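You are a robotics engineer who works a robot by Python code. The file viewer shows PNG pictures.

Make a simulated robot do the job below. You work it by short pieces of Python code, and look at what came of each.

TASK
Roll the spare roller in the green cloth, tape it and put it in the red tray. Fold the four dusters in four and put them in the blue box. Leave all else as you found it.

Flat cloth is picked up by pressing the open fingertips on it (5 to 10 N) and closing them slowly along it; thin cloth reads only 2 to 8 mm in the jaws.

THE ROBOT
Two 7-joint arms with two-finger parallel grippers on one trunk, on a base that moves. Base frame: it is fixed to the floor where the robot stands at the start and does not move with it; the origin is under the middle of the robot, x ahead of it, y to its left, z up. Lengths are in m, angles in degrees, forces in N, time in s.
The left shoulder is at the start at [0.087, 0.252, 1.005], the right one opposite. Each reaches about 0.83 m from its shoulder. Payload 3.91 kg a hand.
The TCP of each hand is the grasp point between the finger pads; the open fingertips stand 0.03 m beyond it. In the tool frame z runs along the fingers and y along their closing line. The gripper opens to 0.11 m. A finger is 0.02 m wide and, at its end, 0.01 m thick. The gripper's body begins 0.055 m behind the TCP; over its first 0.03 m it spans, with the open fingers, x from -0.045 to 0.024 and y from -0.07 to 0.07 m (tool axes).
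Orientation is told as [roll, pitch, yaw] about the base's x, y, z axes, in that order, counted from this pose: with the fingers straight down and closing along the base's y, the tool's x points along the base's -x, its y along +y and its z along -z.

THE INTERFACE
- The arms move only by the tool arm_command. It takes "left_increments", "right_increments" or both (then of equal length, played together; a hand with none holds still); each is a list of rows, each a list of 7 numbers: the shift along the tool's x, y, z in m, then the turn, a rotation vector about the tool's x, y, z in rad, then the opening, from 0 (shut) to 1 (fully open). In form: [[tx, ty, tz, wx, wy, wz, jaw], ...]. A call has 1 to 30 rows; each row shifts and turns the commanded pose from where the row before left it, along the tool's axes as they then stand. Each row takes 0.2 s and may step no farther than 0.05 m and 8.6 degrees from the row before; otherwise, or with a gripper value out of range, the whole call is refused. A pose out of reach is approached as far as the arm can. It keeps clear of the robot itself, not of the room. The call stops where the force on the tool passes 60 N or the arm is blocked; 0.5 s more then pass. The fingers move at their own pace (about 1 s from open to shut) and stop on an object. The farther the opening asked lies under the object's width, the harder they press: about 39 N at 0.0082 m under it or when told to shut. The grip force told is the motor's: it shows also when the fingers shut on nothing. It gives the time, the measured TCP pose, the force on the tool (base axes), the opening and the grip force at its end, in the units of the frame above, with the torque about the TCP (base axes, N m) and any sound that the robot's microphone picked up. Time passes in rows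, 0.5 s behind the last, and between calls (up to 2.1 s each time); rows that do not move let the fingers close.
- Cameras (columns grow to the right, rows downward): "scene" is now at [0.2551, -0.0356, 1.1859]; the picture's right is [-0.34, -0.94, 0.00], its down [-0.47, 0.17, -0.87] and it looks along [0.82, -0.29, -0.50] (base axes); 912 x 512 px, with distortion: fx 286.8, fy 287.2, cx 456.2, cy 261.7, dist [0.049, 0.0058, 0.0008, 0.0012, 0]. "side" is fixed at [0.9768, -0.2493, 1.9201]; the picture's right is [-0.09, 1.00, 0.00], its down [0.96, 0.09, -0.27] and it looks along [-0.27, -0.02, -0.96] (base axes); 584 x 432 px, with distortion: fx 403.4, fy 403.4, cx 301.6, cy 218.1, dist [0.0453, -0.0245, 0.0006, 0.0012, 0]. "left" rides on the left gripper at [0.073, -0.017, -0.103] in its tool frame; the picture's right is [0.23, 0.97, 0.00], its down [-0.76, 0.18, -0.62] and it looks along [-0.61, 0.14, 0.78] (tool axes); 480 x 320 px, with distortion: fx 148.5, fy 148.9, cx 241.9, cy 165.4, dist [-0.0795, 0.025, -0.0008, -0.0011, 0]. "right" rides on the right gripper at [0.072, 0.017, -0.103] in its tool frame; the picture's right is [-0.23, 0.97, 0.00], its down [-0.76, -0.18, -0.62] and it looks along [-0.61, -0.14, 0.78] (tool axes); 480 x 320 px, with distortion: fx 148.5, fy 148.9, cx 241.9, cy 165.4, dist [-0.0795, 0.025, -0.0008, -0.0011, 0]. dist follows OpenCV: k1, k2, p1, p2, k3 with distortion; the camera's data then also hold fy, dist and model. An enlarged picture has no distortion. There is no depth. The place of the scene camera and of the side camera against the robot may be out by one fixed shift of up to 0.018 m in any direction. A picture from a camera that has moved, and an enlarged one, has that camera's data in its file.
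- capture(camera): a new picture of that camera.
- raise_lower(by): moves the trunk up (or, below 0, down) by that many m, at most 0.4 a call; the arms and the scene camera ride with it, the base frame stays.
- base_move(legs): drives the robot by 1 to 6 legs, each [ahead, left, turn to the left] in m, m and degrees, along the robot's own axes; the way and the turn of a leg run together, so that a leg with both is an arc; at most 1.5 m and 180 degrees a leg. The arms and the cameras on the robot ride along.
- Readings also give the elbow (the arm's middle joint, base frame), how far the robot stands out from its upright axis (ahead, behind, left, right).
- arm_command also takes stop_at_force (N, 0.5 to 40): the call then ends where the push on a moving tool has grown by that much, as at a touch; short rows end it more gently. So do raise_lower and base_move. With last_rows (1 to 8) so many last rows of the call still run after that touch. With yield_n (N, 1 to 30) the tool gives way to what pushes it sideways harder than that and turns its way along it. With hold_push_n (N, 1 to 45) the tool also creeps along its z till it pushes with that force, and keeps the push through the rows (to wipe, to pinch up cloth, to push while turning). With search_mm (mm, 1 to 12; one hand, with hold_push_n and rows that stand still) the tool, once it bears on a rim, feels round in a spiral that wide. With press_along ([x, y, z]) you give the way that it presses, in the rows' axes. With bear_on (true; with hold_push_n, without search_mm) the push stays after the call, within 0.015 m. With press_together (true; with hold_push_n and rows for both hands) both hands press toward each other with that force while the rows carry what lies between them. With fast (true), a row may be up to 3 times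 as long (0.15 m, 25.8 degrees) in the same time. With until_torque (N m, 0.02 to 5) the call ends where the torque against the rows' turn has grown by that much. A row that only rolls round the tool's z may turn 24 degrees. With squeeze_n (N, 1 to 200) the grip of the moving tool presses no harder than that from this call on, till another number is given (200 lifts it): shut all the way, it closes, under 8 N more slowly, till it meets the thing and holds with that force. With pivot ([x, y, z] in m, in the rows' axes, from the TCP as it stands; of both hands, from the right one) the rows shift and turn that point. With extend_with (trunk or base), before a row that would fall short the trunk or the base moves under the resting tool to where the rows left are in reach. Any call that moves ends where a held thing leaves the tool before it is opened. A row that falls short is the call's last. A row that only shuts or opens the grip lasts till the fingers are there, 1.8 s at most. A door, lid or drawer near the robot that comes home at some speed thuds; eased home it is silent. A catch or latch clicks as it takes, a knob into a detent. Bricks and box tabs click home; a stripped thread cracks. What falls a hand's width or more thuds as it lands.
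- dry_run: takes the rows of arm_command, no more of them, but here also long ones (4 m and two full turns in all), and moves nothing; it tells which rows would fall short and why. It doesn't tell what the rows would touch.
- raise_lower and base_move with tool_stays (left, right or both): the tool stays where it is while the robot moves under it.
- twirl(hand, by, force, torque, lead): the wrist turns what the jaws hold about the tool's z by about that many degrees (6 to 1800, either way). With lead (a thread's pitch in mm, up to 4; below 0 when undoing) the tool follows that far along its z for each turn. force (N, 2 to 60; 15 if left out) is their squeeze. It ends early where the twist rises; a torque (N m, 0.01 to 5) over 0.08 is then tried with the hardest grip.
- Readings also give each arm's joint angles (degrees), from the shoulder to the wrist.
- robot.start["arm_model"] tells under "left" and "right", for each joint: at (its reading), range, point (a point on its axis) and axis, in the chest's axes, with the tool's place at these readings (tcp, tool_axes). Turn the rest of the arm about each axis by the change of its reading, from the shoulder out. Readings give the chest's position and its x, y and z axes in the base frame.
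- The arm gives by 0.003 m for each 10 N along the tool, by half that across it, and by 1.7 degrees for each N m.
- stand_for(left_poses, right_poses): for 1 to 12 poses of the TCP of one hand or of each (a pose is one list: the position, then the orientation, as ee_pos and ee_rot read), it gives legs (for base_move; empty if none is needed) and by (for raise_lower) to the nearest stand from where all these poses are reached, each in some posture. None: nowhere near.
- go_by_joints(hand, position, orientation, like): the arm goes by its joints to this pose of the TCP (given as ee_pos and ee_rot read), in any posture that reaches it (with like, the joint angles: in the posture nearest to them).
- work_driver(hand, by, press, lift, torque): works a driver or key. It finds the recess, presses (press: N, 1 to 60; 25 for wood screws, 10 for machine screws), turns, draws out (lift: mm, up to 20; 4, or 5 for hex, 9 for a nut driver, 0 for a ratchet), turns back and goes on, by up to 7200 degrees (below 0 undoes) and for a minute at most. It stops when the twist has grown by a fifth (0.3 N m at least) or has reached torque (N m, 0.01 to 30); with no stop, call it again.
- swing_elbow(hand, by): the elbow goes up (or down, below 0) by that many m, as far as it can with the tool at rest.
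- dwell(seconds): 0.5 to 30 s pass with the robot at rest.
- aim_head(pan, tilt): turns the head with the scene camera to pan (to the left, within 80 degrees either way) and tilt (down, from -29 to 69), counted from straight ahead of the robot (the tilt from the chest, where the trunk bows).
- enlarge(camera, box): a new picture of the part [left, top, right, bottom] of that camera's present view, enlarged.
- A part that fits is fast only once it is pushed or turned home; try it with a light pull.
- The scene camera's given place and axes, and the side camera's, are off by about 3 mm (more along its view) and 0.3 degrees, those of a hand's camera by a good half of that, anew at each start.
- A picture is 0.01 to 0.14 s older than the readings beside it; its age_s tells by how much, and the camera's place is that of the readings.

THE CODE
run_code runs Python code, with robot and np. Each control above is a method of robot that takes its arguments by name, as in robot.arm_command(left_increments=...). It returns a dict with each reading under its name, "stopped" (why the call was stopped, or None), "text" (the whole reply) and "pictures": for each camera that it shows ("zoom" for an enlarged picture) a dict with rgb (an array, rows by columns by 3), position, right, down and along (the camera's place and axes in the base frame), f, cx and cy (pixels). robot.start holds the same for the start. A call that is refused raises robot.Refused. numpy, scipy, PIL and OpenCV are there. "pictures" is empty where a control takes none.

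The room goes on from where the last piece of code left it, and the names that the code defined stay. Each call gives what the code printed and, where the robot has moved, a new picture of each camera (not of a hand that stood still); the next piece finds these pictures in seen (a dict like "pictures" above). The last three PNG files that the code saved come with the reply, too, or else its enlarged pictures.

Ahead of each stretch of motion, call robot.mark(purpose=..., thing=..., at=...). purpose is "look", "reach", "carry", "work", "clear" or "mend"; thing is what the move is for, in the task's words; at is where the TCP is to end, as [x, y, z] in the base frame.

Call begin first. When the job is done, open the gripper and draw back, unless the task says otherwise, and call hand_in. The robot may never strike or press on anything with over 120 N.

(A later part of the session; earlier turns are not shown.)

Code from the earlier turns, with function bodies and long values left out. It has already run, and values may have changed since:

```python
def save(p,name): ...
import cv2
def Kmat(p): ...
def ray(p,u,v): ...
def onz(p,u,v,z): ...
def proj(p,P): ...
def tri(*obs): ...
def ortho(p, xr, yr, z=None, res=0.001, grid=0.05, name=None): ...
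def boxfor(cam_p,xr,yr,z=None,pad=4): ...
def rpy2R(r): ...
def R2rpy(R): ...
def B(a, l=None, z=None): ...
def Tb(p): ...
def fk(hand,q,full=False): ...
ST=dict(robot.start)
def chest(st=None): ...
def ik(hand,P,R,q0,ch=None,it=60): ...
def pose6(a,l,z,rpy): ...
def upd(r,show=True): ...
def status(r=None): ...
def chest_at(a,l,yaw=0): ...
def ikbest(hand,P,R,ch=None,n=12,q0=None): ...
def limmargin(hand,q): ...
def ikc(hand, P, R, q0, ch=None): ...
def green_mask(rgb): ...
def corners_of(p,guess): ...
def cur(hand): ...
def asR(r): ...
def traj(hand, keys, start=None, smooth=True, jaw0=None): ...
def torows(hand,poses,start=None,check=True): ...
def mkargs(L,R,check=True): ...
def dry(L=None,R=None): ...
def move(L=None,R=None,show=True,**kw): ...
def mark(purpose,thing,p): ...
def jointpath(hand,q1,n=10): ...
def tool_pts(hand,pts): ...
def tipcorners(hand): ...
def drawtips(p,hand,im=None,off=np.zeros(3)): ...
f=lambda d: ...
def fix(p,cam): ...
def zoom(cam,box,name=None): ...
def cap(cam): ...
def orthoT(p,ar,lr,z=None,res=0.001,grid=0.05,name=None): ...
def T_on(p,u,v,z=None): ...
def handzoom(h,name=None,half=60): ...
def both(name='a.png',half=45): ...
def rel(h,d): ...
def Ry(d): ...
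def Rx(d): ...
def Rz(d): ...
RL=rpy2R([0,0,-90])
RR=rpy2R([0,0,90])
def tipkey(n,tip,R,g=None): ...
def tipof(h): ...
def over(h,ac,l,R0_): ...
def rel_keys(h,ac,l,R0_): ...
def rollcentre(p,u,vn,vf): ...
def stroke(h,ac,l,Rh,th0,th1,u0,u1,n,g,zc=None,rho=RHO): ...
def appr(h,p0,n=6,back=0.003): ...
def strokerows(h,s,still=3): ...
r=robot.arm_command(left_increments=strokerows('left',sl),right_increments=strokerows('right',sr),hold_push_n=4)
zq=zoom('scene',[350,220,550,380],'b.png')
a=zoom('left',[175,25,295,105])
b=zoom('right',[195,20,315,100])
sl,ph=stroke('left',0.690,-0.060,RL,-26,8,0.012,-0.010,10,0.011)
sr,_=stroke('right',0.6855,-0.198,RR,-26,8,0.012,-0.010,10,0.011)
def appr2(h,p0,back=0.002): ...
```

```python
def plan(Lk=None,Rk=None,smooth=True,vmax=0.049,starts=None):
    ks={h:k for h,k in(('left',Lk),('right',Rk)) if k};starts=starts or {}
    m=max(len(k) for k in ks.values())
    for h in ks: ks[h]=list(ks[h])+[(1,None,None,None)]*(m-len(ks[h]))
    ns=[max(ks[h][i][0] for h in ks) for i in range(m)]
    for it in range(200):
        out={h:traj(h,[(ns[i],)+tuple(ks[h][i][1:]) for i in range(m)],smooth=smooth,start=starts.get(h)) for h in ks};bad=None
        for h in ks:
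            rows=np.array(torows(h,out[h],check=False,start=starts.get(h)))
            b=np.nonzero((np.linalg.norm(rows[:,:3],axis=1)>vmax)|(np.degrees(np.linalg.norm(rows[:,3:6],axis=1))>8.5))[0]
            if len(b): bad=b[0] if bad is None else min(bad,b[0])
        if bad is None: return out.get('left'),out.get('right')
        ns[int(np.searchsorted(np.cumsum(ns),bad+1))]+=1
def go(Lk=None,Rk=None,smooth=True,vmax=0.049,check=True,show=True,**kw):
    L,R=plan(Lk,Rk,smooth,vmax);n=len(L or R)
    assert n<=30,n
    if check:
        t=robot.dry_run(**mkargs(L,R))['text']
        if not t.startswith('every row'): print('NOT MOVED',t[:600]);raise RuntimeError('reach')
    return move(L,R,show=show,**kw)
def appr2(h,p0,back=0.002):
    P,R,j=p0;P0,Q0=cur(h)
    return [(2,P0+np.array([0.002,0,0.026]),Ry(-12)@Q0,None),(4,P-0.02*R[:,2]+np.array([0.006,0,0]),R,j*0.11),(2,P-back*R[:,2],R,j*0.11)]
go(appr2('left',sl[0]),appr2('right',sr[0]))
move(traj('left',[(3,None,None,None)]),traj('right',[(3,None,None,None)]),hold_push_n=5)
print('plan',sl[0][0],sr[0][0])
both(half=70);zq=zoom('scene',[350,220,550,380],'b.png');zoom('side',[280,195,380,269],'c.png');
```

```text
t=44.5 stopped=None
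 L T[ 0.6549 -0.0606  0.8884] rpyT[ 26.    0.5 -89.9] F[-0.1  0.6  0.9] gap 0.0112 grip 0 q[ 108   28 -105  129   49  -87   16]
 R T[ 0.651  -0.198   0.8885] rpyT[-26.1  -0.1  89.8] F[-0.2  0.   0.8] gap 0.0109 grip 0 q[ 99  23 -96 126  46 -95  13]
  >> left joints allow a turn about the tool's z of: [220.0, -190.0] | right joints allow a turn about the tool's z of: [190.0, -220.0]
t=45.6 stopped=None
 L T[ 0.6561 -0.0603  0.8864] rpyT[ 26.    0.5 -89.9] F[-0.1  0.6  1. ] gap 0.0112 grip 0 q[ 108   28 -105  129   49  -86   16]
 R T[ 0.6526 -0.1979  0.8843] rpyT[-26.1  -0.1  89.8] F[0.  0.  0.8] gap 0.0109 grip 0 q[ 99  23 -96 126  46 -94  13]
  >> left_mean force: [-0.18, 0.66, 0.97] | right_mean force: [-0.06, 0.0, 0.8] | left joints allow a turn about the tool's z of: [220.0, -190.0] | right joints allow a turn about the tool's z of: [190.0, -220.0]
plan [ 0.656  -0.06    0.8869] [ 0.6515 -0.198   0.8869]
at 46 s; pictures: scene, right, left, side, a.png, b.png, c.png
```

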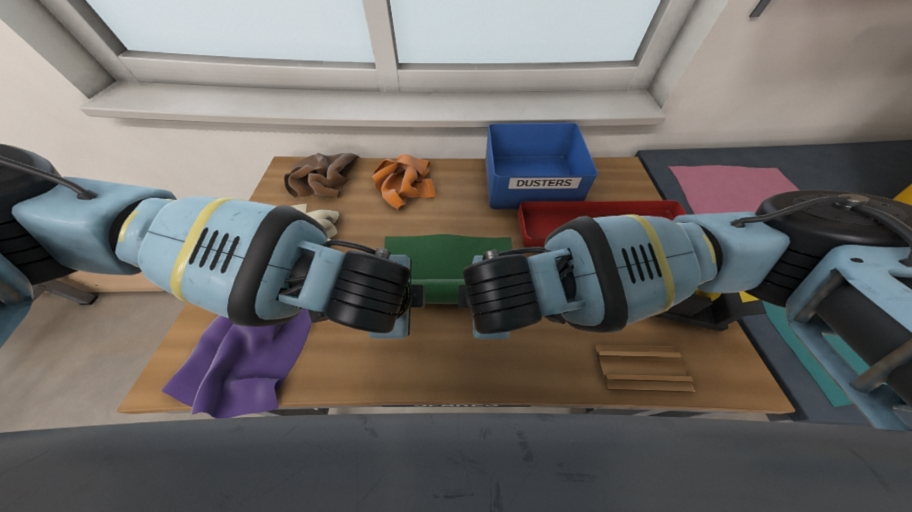

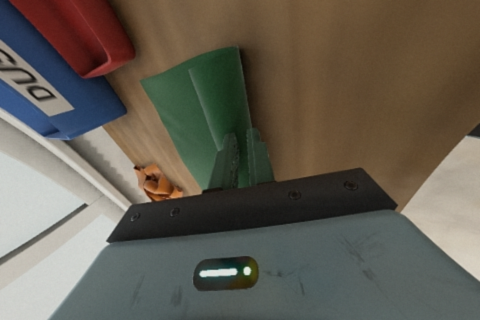

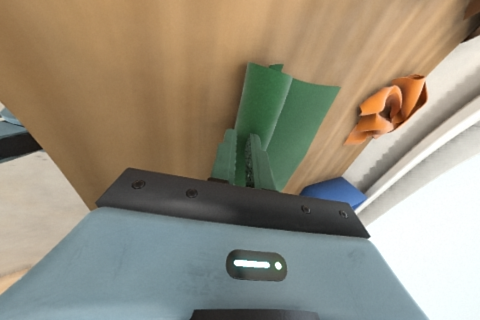

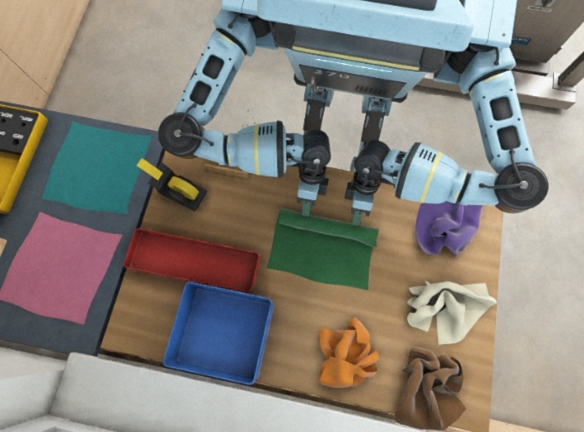

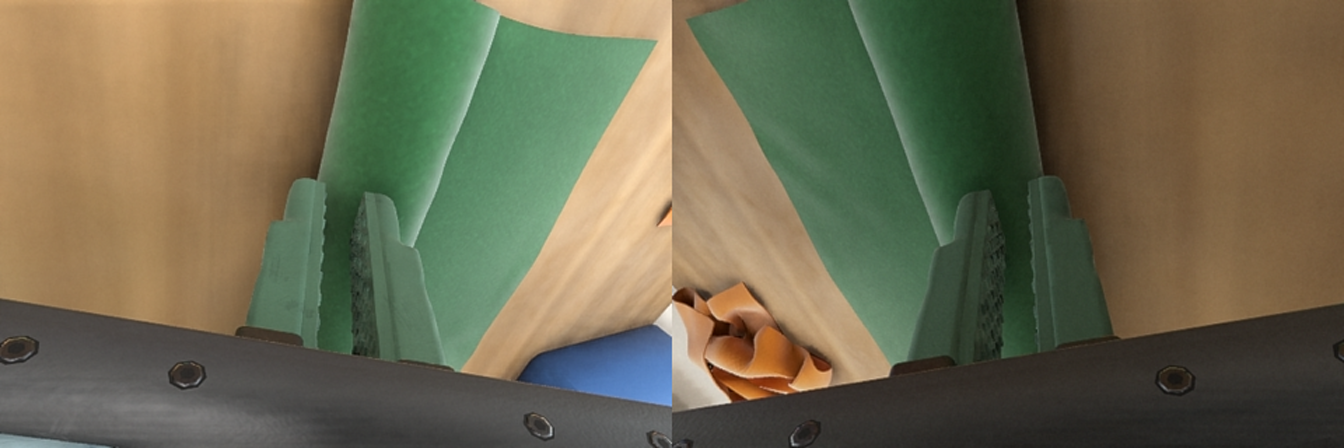

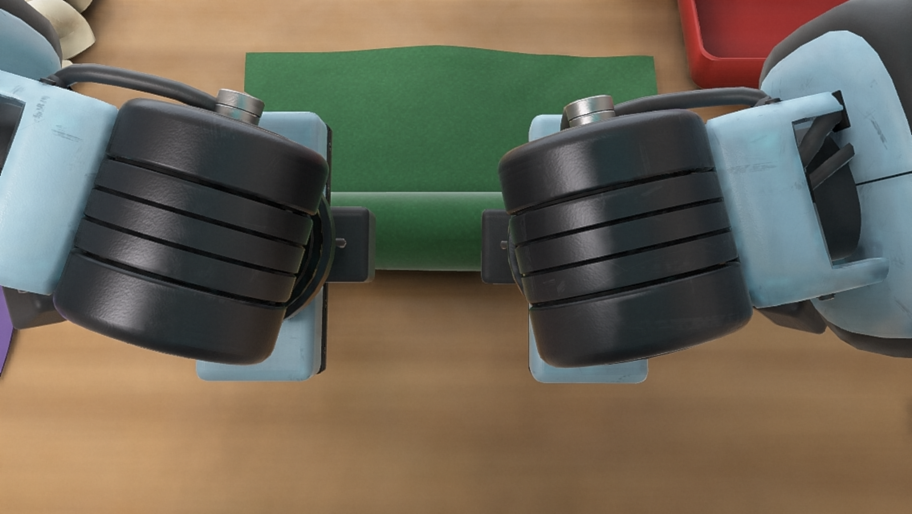

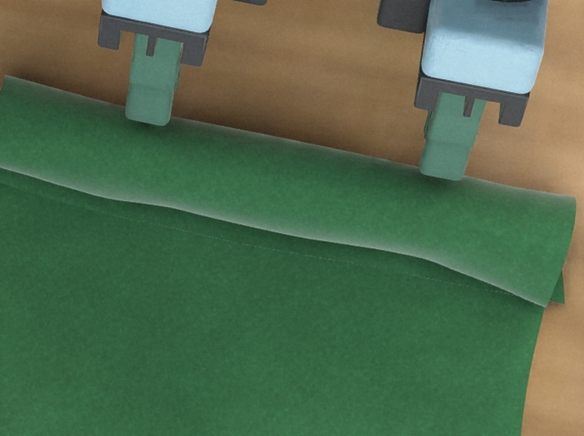

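```python
move(traj('left',[(6,None,None,None)]),traj('right',[(6,None,None,None)]),hold_push_n=5)
print('plan',sl[0][0],sr[0][0])
both(half=50);zoom('side',[280,185,380,259],'c.png');
```

```text
t=47.2 stopped=None
 L T[ 0.6581 -0.0602  0.8814] rpyT[ 26.    0.5 -89.9] F[0.  0.7 0.8] gap 0.0112 grip 0 q[ 108   28 -106  128   48  -86   16]
 R T[ 0.6545 -0.1981  0.8809] rpyT[-26.2  -0.1  89.8] F[-0.6  0.1  3. ] gap 0.0112 grip 0 q[ 98  23 -97 125  45 -94  13]
  >> left_mean force: [-0.13, 0.68, 0.91] | right_mean force: [-0.1, 0.08, 1.35] | left joints allow a turn about the tool's z of: [220.0, -200.0] | right joints allow a turn about the tool's z of: [190.0, -220.0]
plan [ 0.656  -0.06    0.8869] [ 0.6515 -0.198   0.8869]
at 47 s; pictures: scene, right, left, side, a.png, c.png
```

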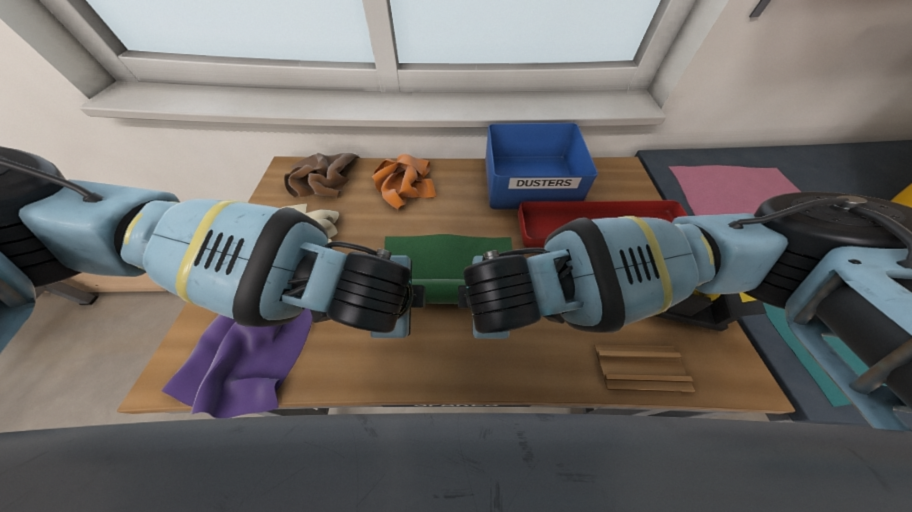

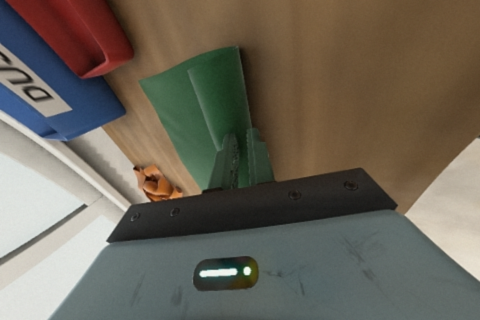

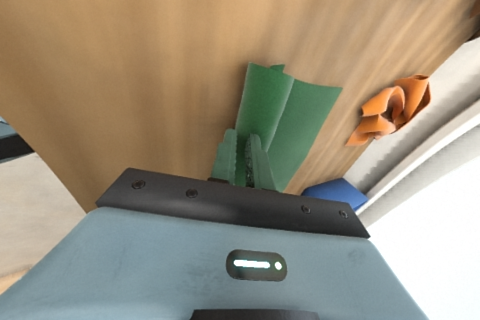

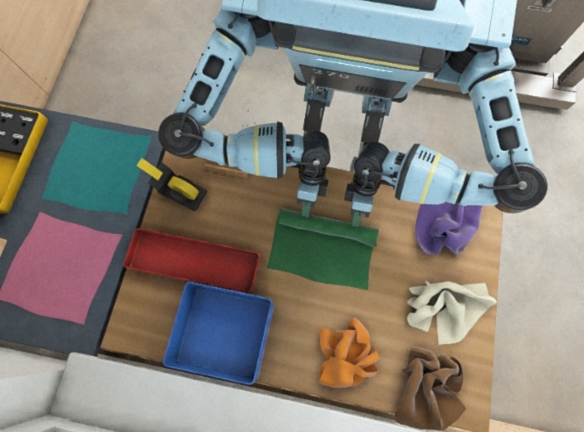

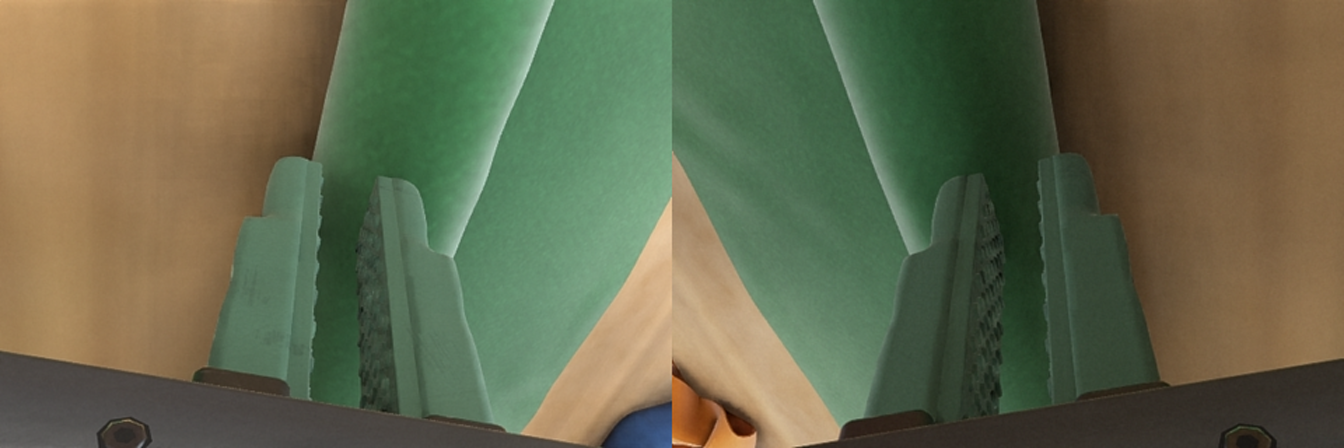

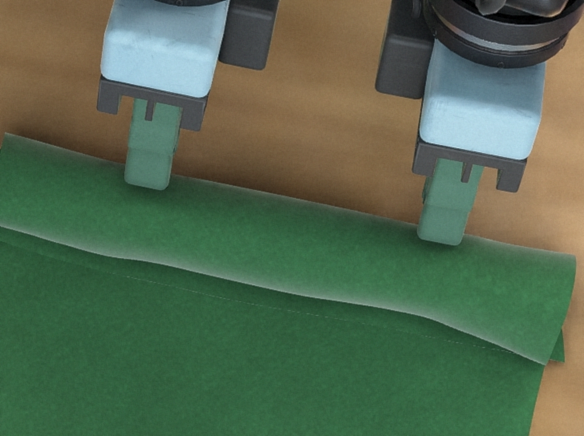

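```python
sl,ph=stroke('left',0.690,-0.060,RL,-26,10,0.014,-0.010,12,0.011);sr,_=stroke('right',0.6855,-0.198,RR,-26,10,0.014,-0.010,12,0.011);print(ph)
r=robot.arm_command(left_increments=strokerows('left',sl,3),right_increments=strokerows('right',sr,3),hold_push_n=5.5);upd(r)
print('plan',sl[-1][0],sr[-1][0])
both(half=70);zq=zoom('scene',[350,200,550,360],'b.png');
```

```text
95.78690036147721
t=50.8 stopped=None
 L T[ 0.7522 -0.0609  0.8912] rpyT[ -9.9   0.2 -89.8] F[ 0.3 -0.6  5.2] gap 0.0112 grip 0 q[107  22 -94  85  93 -87 -27]
 R T[ 0.7484 -0.1983  0.8904] rpyT[10.1 -0.2 89.7] F[0.6 0.7 5.5] gap 0.0112 grip 0 q[100  16 -84  82  85 -94 -24]
plan [ 0.7475 -0.06    0.895 ] [ 0.743 -0.198  0.895]
at 51 s; pictures: scene, right, left, side, a.png, b.png
```

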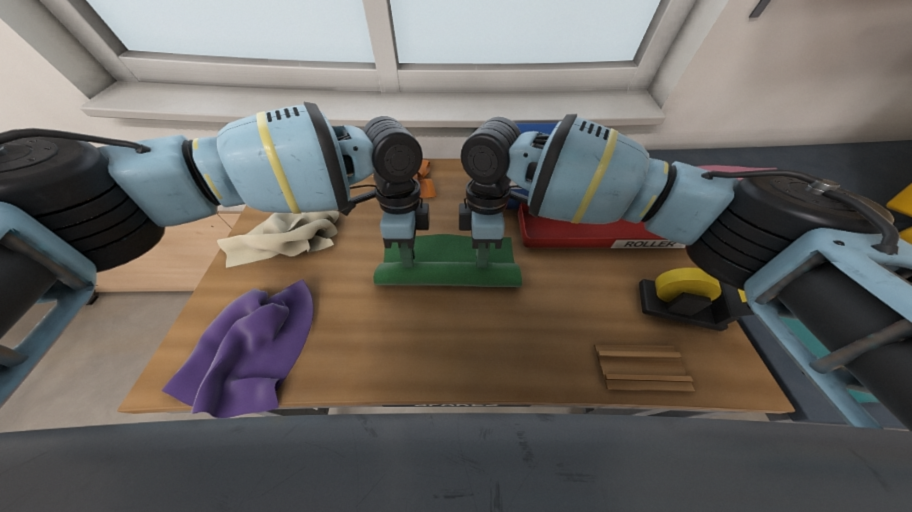

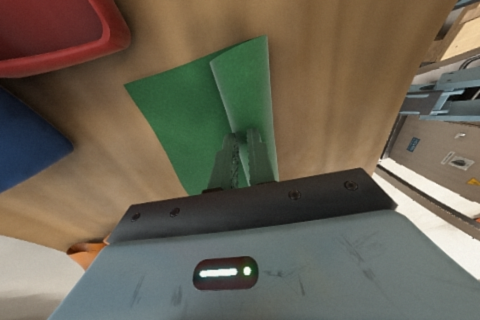

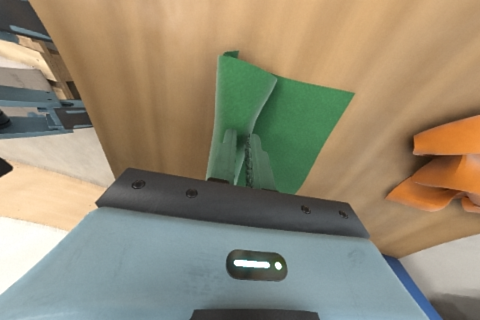

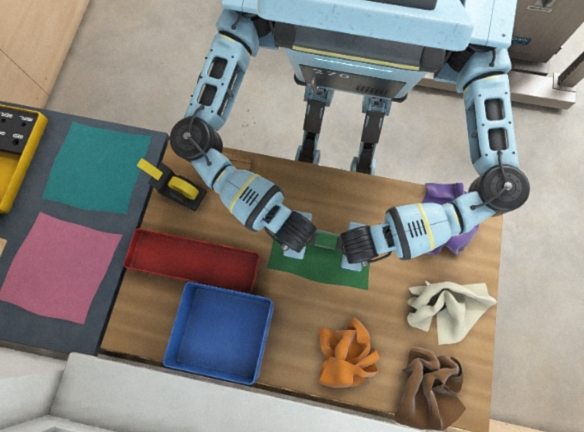

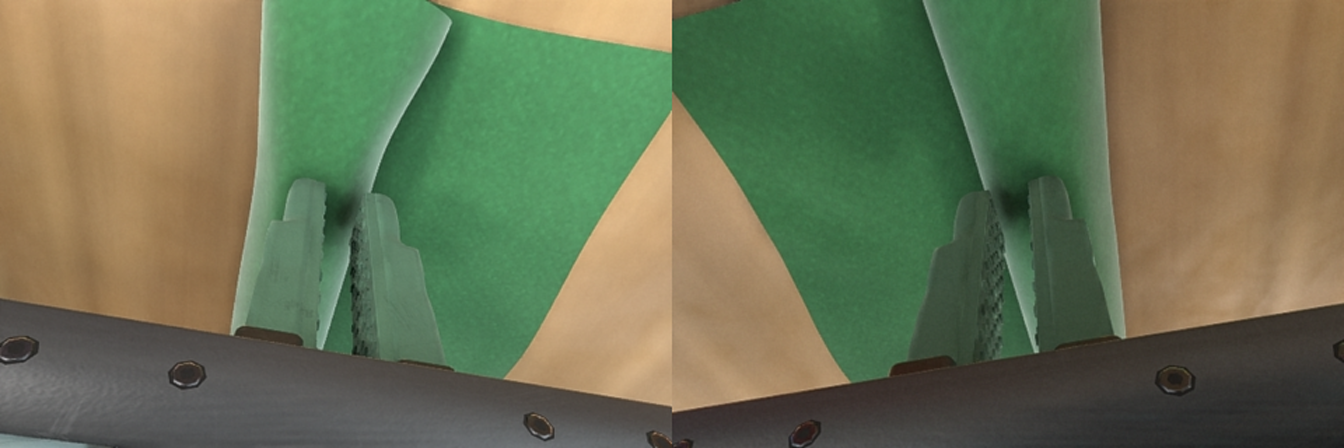

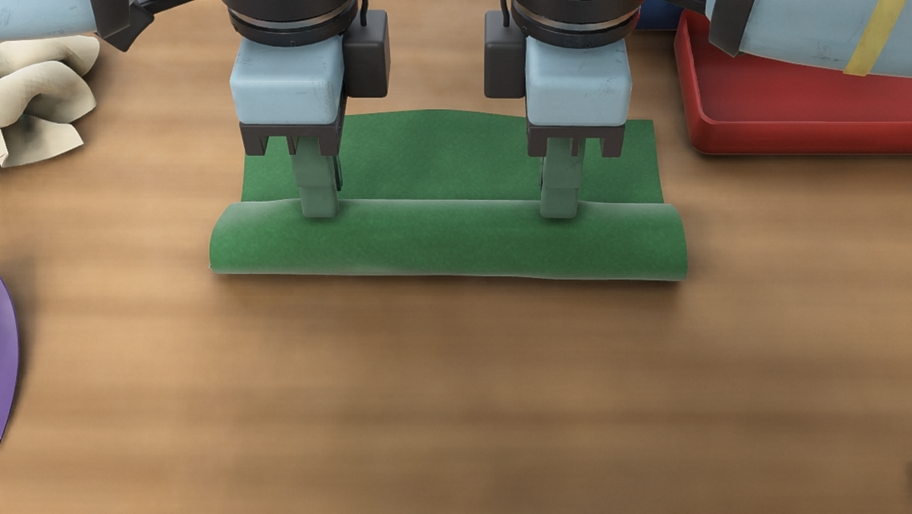

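```python
for u,vn,vf in[(270,274,202),(440,276,199),(620,279,203)]: print(np.round(rollcentre(zq,u,vn,vf),4))
mark('reach','green cloth',[0.812,-0.247,0.85])
def liftk(h,tgt,Rh):
    P,R=cur(h);return [(2,P+np.array([0.001,0,0.016]),None,None),(4,np.array(tgt)+[-0.01,0,0.03],Rh,0.026),(2,tgt,Rh,0.028)]
go(liftk('left',[0.818,-0.012,0.866],RL),liftk('right',[0.812,-0.247,0.866],RR))
pl=cap('left');pr=cap('right')
a=orthoT(pl,(0.70,0.88),(-0.10,0.06),0.819,0.0003,0.02,'a.png');b=orthoT(pr,(0.70,0.88),(-0.32,-0.16),0.819,0.0003,0.02,'b.png');save(np.hstack([a,b[:,:a.shape[1]]]),'a.png')
zq=zoom('scene',[350,200,550,360],'b.png');
```

```text
[ 0.726  -0.027   0.0218]
[ 0.7266 -0.1303  0.0234]
[ 0.7242 -0.2396  0.023 ]
t=53.1 stopped=None
 L T[ 0.8187 -0.0113  0.8628] rpyT[ -0.2   0.1 -90. ] F[-0.2  0.1 -0.1] gap 0.0291 grip 0 q[105  24 -96  78  84 -80 -36]
 R T[ 0.8119 -0.2472  0.864 ] rpyT[-0.2  0.2 90. ] F[ 0.1 -0.1  0.3] gap 0.0291 grip 0 q[ 98  20 -85  77  76 -87 -33]
  >> left joints allow a turn about the tool's z of: [130.0, -210.0] | right joints allow a turn about the tool's z of: [210.0, -140.0]
at 53 s; pictures: scene, right, left, side, a.png, b.png
```

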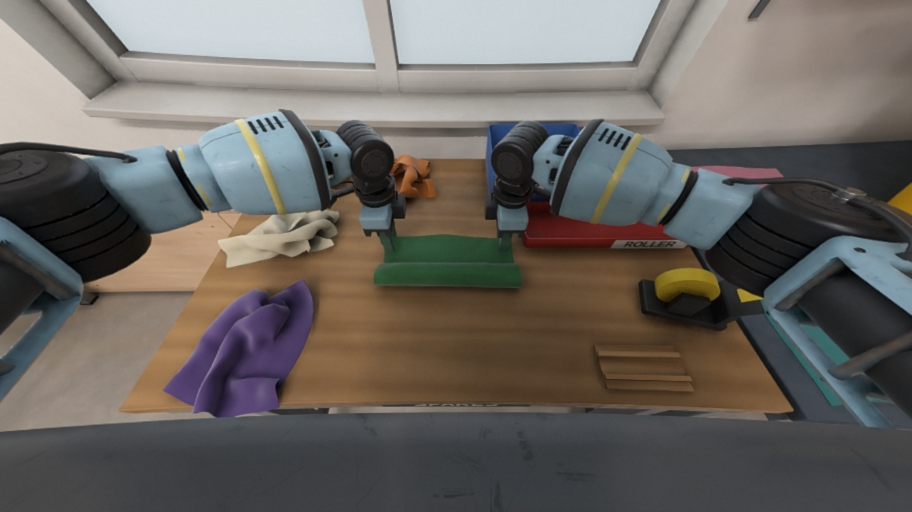

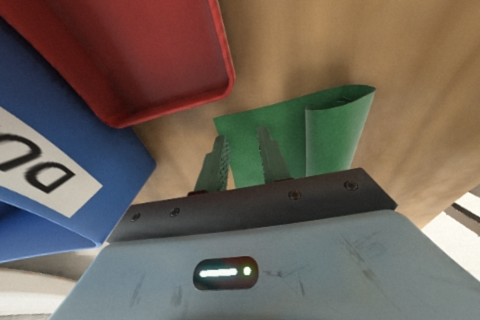

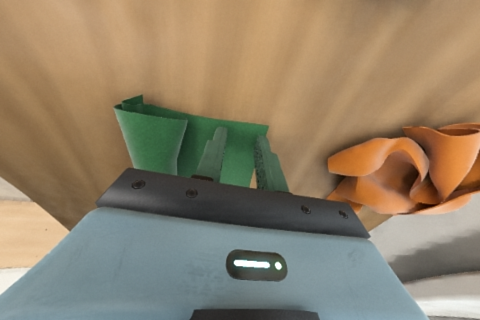

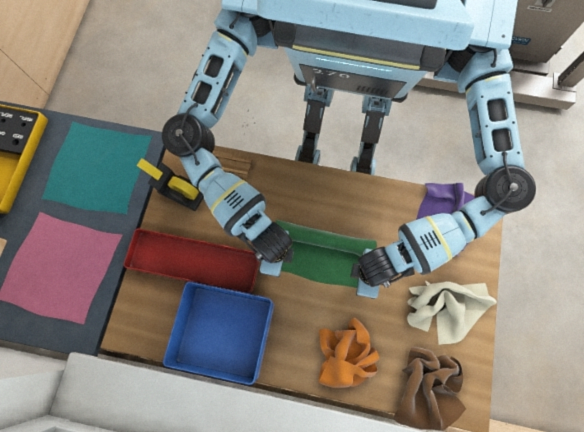

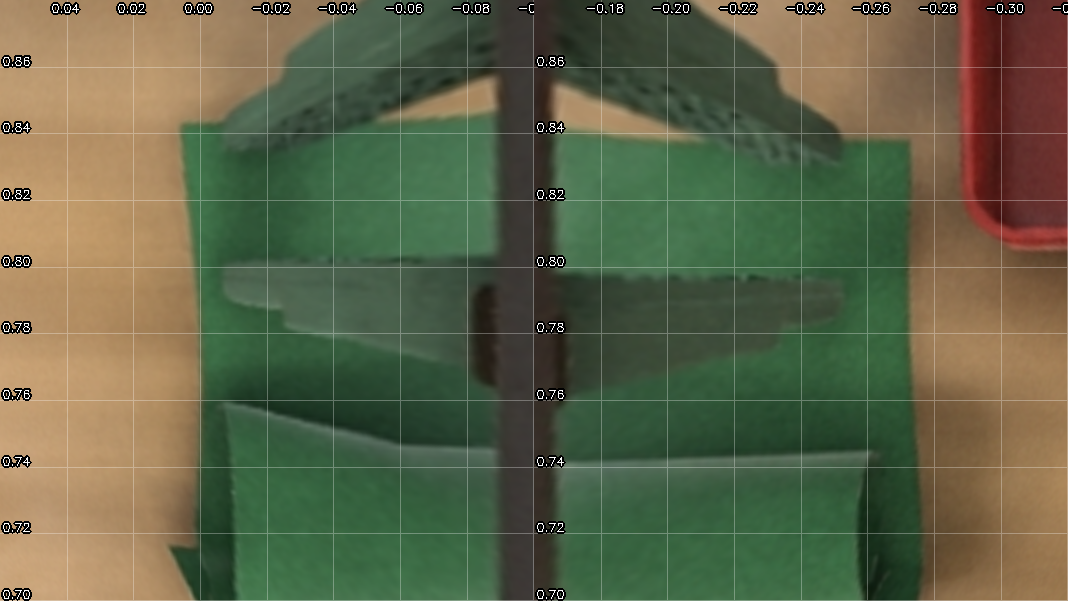

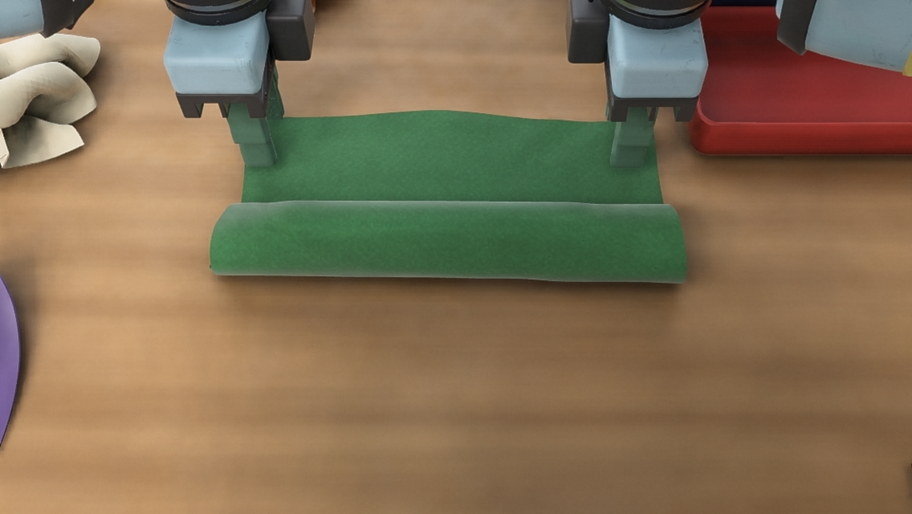

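```python
go([(2,[0.822,-0.012,0.851],RL,0.03)],[(2,[0.8165,-0.254,0.851],RR,0.03)])
move(traj('left',[(5,None,None,None)]),traj('right',[(5,None,None,None)]),hold_push_n=7);both();
```

```text
t=53.9 stopped=None
 L T[ 0.8218 -0.0119  0.8538] rpyT[  0.4   0.  -90. ] F[-0.4  0.2  6.6] gap 0.0291 grip 0 q[104  24 -96  76  83 -78 -36]
 R T[ 0.8169 -0.2536  0.8528] rpyT[-0.3  0.1 90. ] F[0.9 0.9 3.8] gap 0.0291 grip 0 q[ 98  20 -85  75  75 -85 -35]
  >> left joints allow a turn about the tool's z of: [130.0, -210.0] | right joints allow a turn about the tool's z of: [210.0, -130.0]
t=55.1 stopped=None
 L T[ 0.8218 -0.012   0.8538] rpyT[  0.4   0.1 -90. ] F[-0.3  0.6  6.9] gap 0.0291 grip 0 q[104  24 -96  76  83 -78 -36]
 R T[ 0.817  -0.2537  0.8528] rpyT[-0.2  0.  90. ] F[0.7 1.1 6.1] gap 0.0291 grip 0 q[ 98  20 -85  75  75 -86 -35]
  >> left_mean force: [-0.23, 0.34, 6.8] | right_mean force: [0.76, 1.21, 6.46] | left joints allow a turn about the tool's z of: [130.0, -210.0] | right joints allow a turn about the tool's z of: [230.0, -130.0]
at 55 s; pictures: scene, right, left, side, a.png
```

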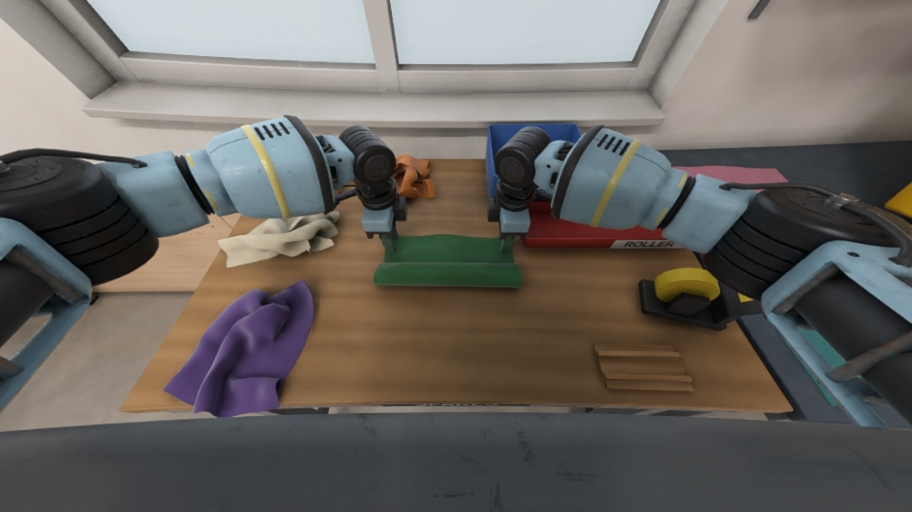

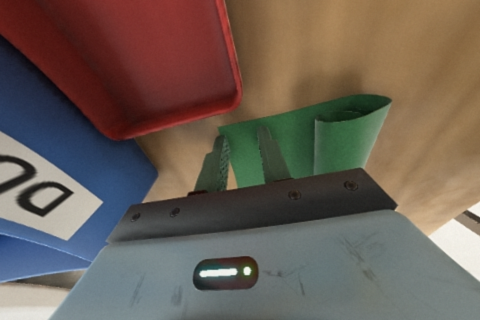

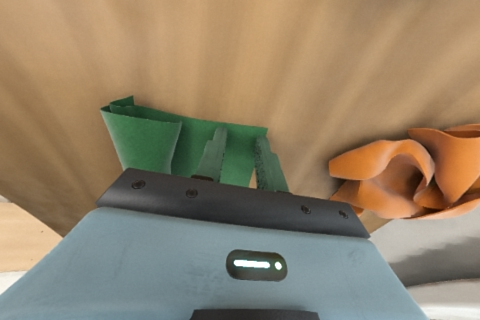

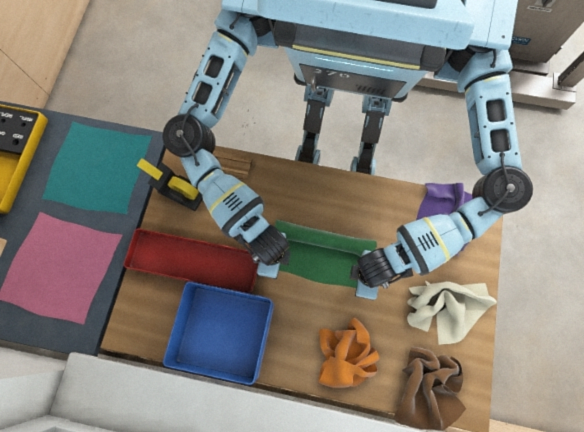

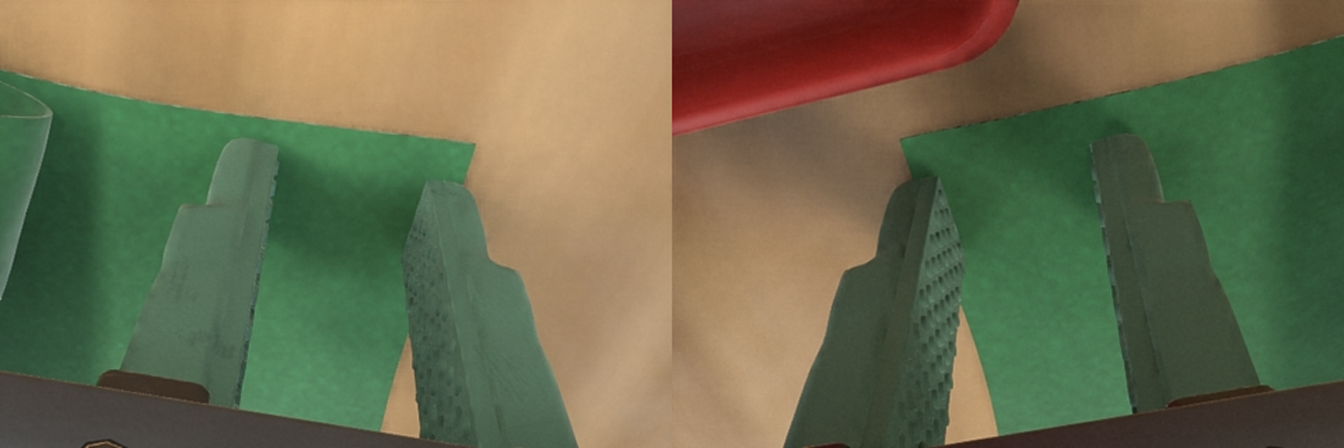

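```python
mark('work','green cloth',[0.70,-0.254,0.89])
L=traj('left',[(6,rel('left',[-0.013,0,0]),None,0.0),(2,None,None,0.0)],smooth=False)
R=traj('right',[(6,rel('right',[-0.013,0,0]),None,0.0),(2,None,None,0.0)],smooth=False)
move(L,R,hold_push_n=7);both('a.png')
ZR=0.8435
if ST['left_finger_gap']>0.0008 and ST['right_finger_gap']>0.0008:
    def back(ac,l,R0_):
        return [tipkey(n,[ac+da,l,ZR+dz+0.002],Ry(th)@R0_,0) for n,da,dz,th in[(2,0.076,0.0,0),(3,0.058,0.027,-5),(3,0.020,0.043,-15),(3,-0.005,0.034,-24),(2,-0.016,0.021,-30)]]
    go(back(0.728,-0.013,RL),back(0.724,-0.253,RR));both('b.png',60);zoom('side',[265,190,395,286],'c.png');
```

```text
t=57.0 stopped=None
 L T[ 0.8091 -0.0124  0.8539] rpyT[  0.7  -0.3 -90.1] F[ 1.3 -0.9  5.6] gap 0.0016 grip 39 q[104  26 -96  80  82 -78 -34]
 R T[ 0.8042 -0.2539  0.853 ] rpyT[-0.1 -0.1 90. ] F[ 2.1 -0.2  6.1] gap 0.0016 grip 39 q[ 97  22 -84  79  75 -86 -33]
  >> left_mean force: [1.53, -0.7, 7.14] | right_mean force: [2.02, -0.08, 7.14] | left joints allow a turn about the tool's z of: [130.0, -210.0] | right joints allow a turn about the tool's z of: [230.0, -140.0]
t=60.0 stopped=None
 L T[ 0.6966 -0.0129  0.8903] rpyT[ 29.7   0.1 -89.9] F[0.  0.7 1.1] gap 0.0016 grip 39 q[ 106   38 -102  128   44  -82    6]
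 R T[ 0.6923 -0.2541  0.8895] rpyT[-29.9   0.   90.2] F[-0.1  0.1  1. ] gap 0.0016 grip 40 q[ 96  34 -92 127  40 -90   3]
  >> left joints allow a turn about the tool's z of: [210.0, -250.0] | right joints allow a turn about the tool's z of: [240.0, -220.0]
at 60 s; pictures: scene, right, left, side, a.png, b.png, c.png
```

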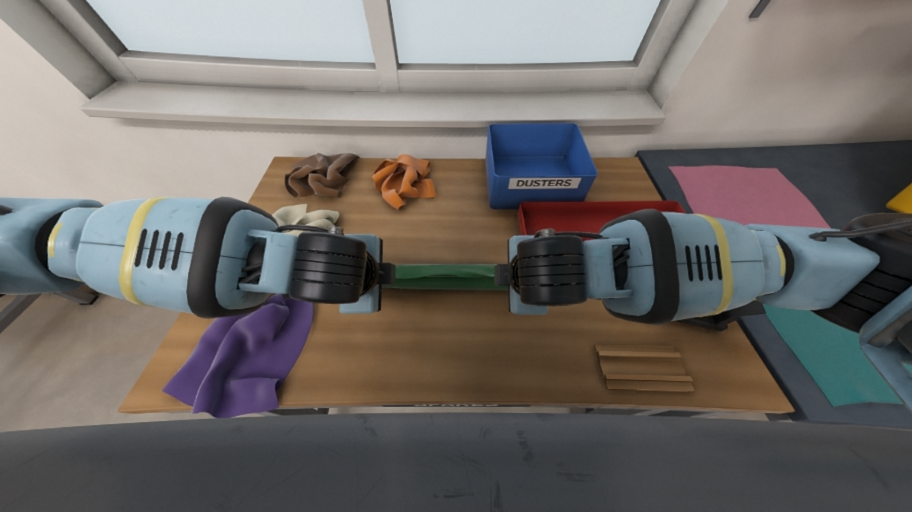

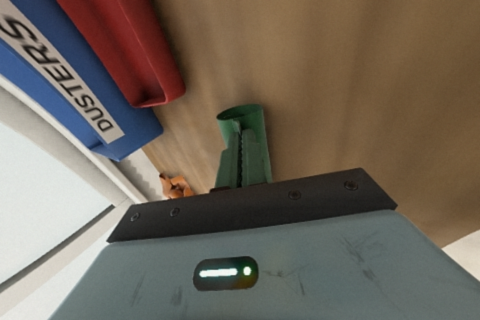

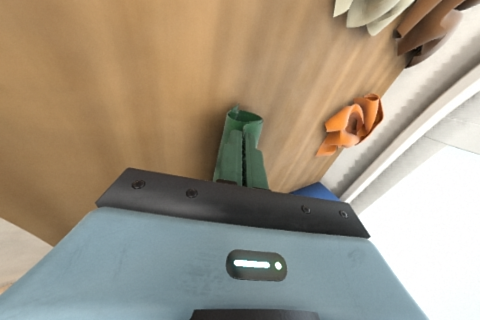

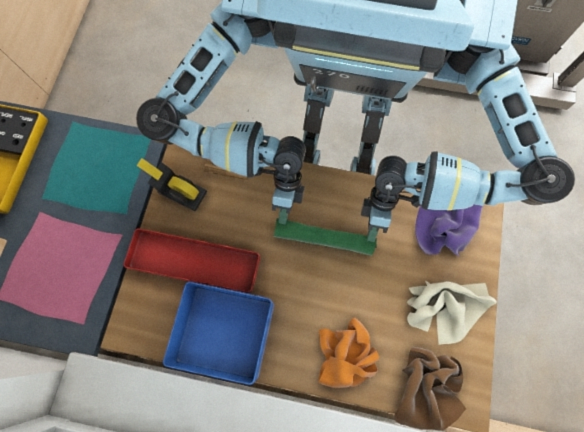

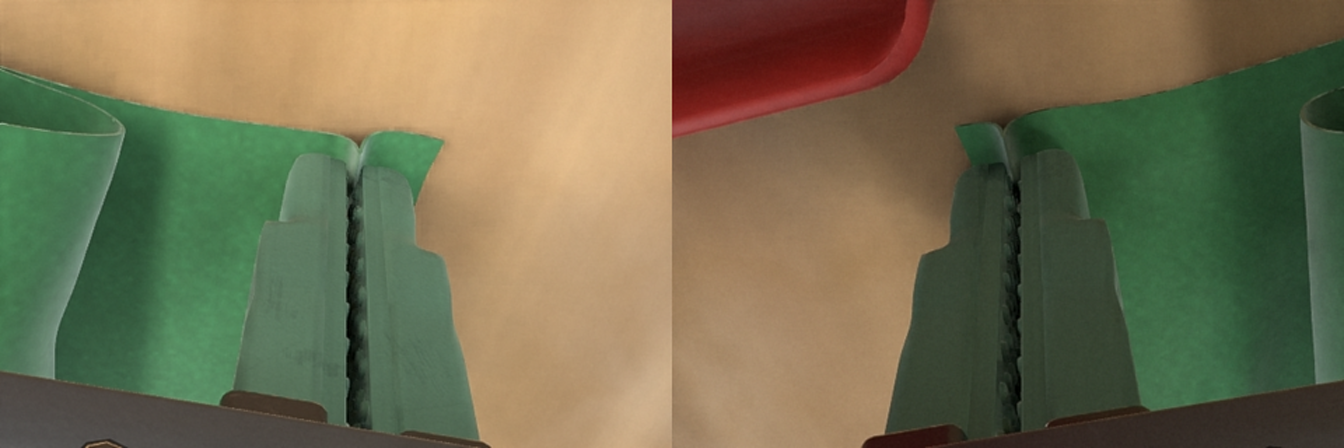

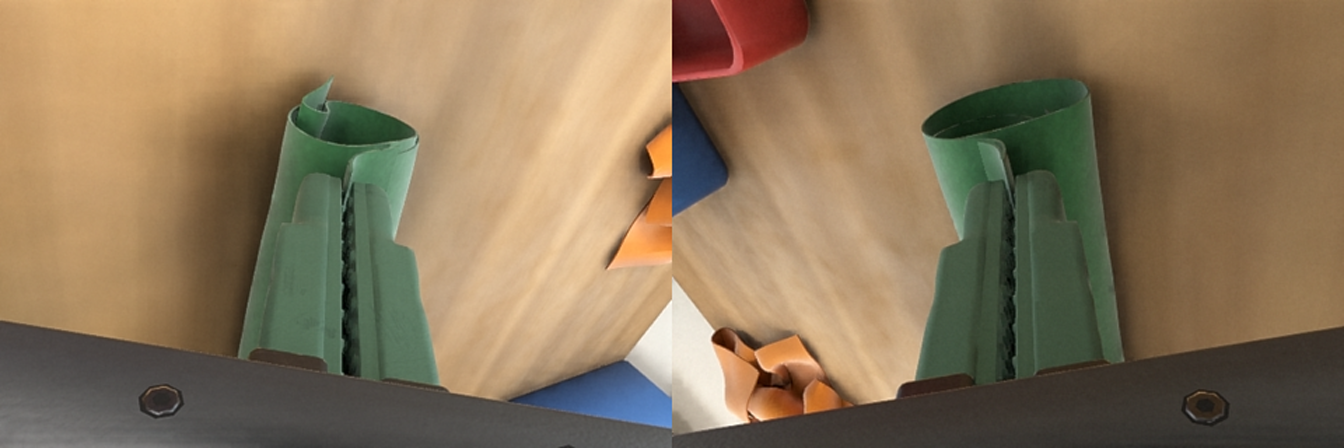

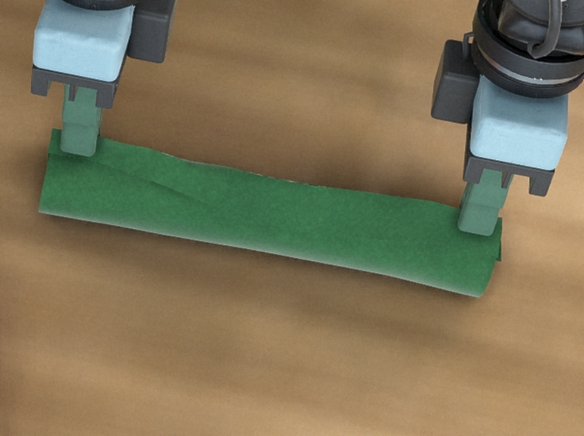

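```python
def relb(ac,l,R0_):
    return [tipkey(1,[ac-0.021,l,ZR+0.015],Ry(-32)@R0_,0),tipkey(3,[ac-0.029,l,ZR+0.009],Ry(-32)@R0_,0.018),tipkey(3,[ac-0.055,l,ZR+0.008],Ry(-28)@R0_,0.022),tipkey(3,[ac-0.06,l,ZR+0.05],Ry(-20)@R0_,0.022)]
mark('clear','green cloth',[0.655,-0.253,0.92])
go(relb(0.728,-0.013,RL),relb(0.724,-0.253,RR));both('a.png',70);zq=zoom('scene',[360,225,540,326],'b.png');zsd=zoom('side',[265,190,395,286],'c.png');
```

```text
t=62.5 stopped=None
 L T[ 0.6577 -0.0126  0.9215] rpyT[ 20.    0.1 -89.9] F[-0.1  0.5  0.5] gap 0.0211 grip 0 q[110  40 -98 132  60 -86   5]
 R T[ 0.6537 -0.2525  0.9217] rpyT[-20.    0.2  90. ] F[ 0.  -0.1  0.3] gap 0.0205 grip 0 q[ 99  34 -87 131  57 -96   4]
  >> left joints allow a turn about the tool's z of: [200.0, -190.0] | right joints allow a turn about the tool's z of: [180.0, -210.0]
at 62 s; pictures: scene, right, left, side, a.png, b.png, c.png
```

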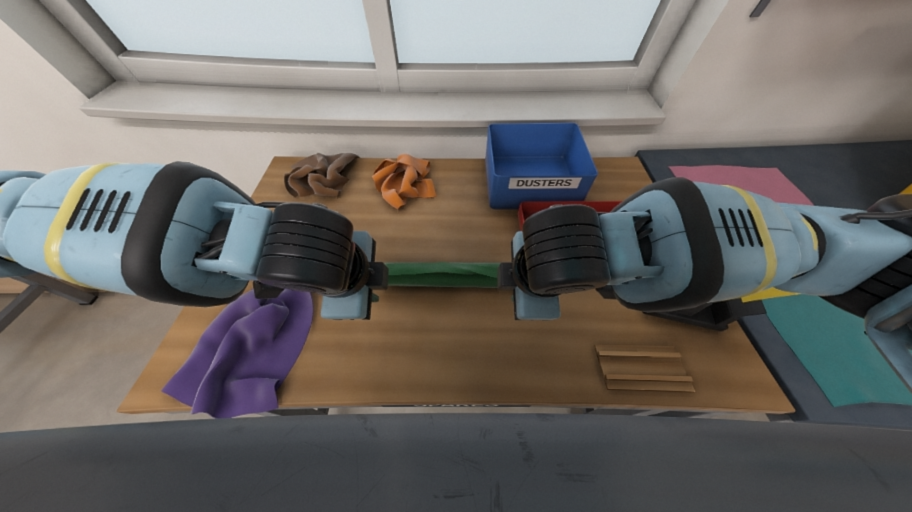

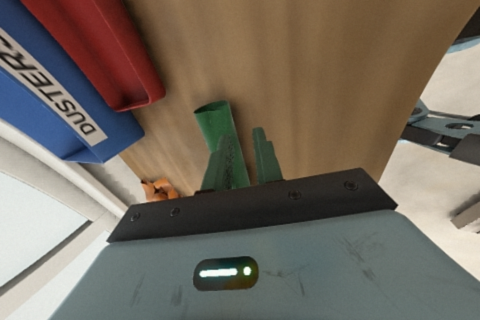

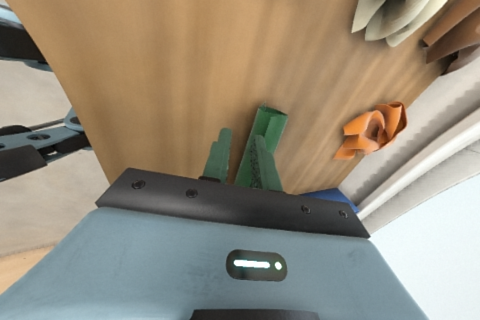

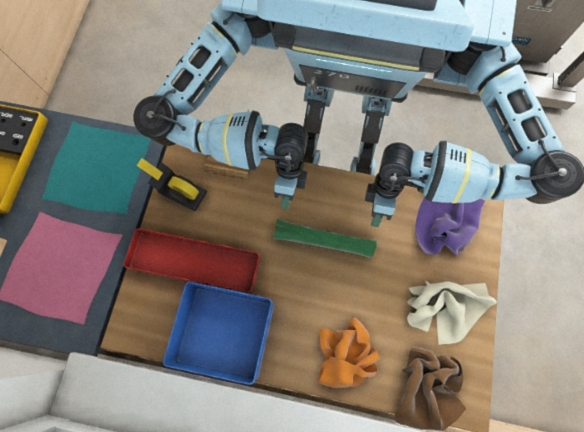

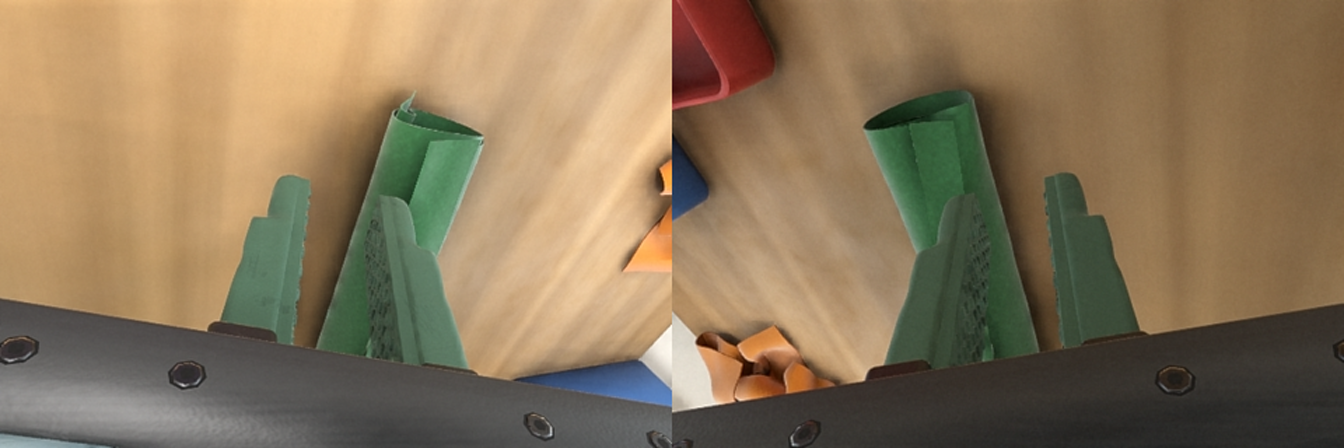

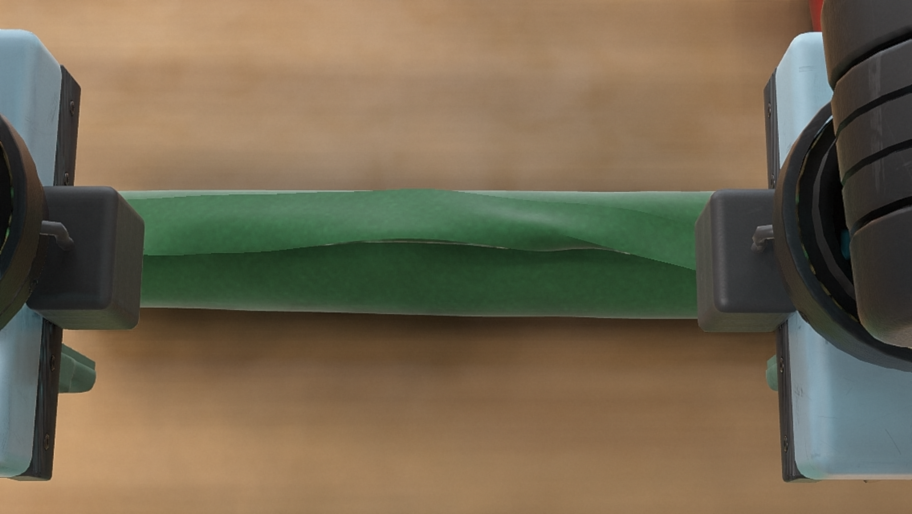

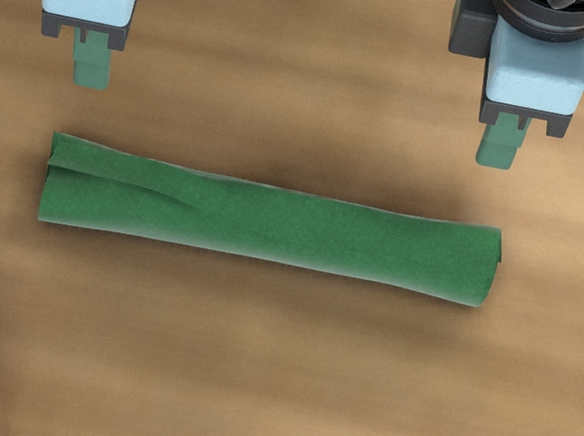

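```python
a=zoom('left',[235,95,310,170]);b=zoom('right',[175,90,250,165]);im=np.hstack([a['rgb'],b['rgb']]);save(cv2.resize(im,None,fx=1.5,fy=1.5,interpolation=cv2.INTER_CUBIC),'a.png')
zq=zoom('scene',[380,240,510,313]);zsd=zoom('side',[268,205,382,268])
def boost(im,g=1.6): return np.clip((im.astype(float)-60)*g+90,0,255).astype(np.uint8)
save(boost(zq['rgb']),'b.png');save(cv2.resize(boost(zsd['rgb']),None,fx=1.7,fy=1.7,interpolation=cv2.INTER_CUBIC),'c.png')
```

```text
at 62 s; pictures: a.png, b.png, c.png
```

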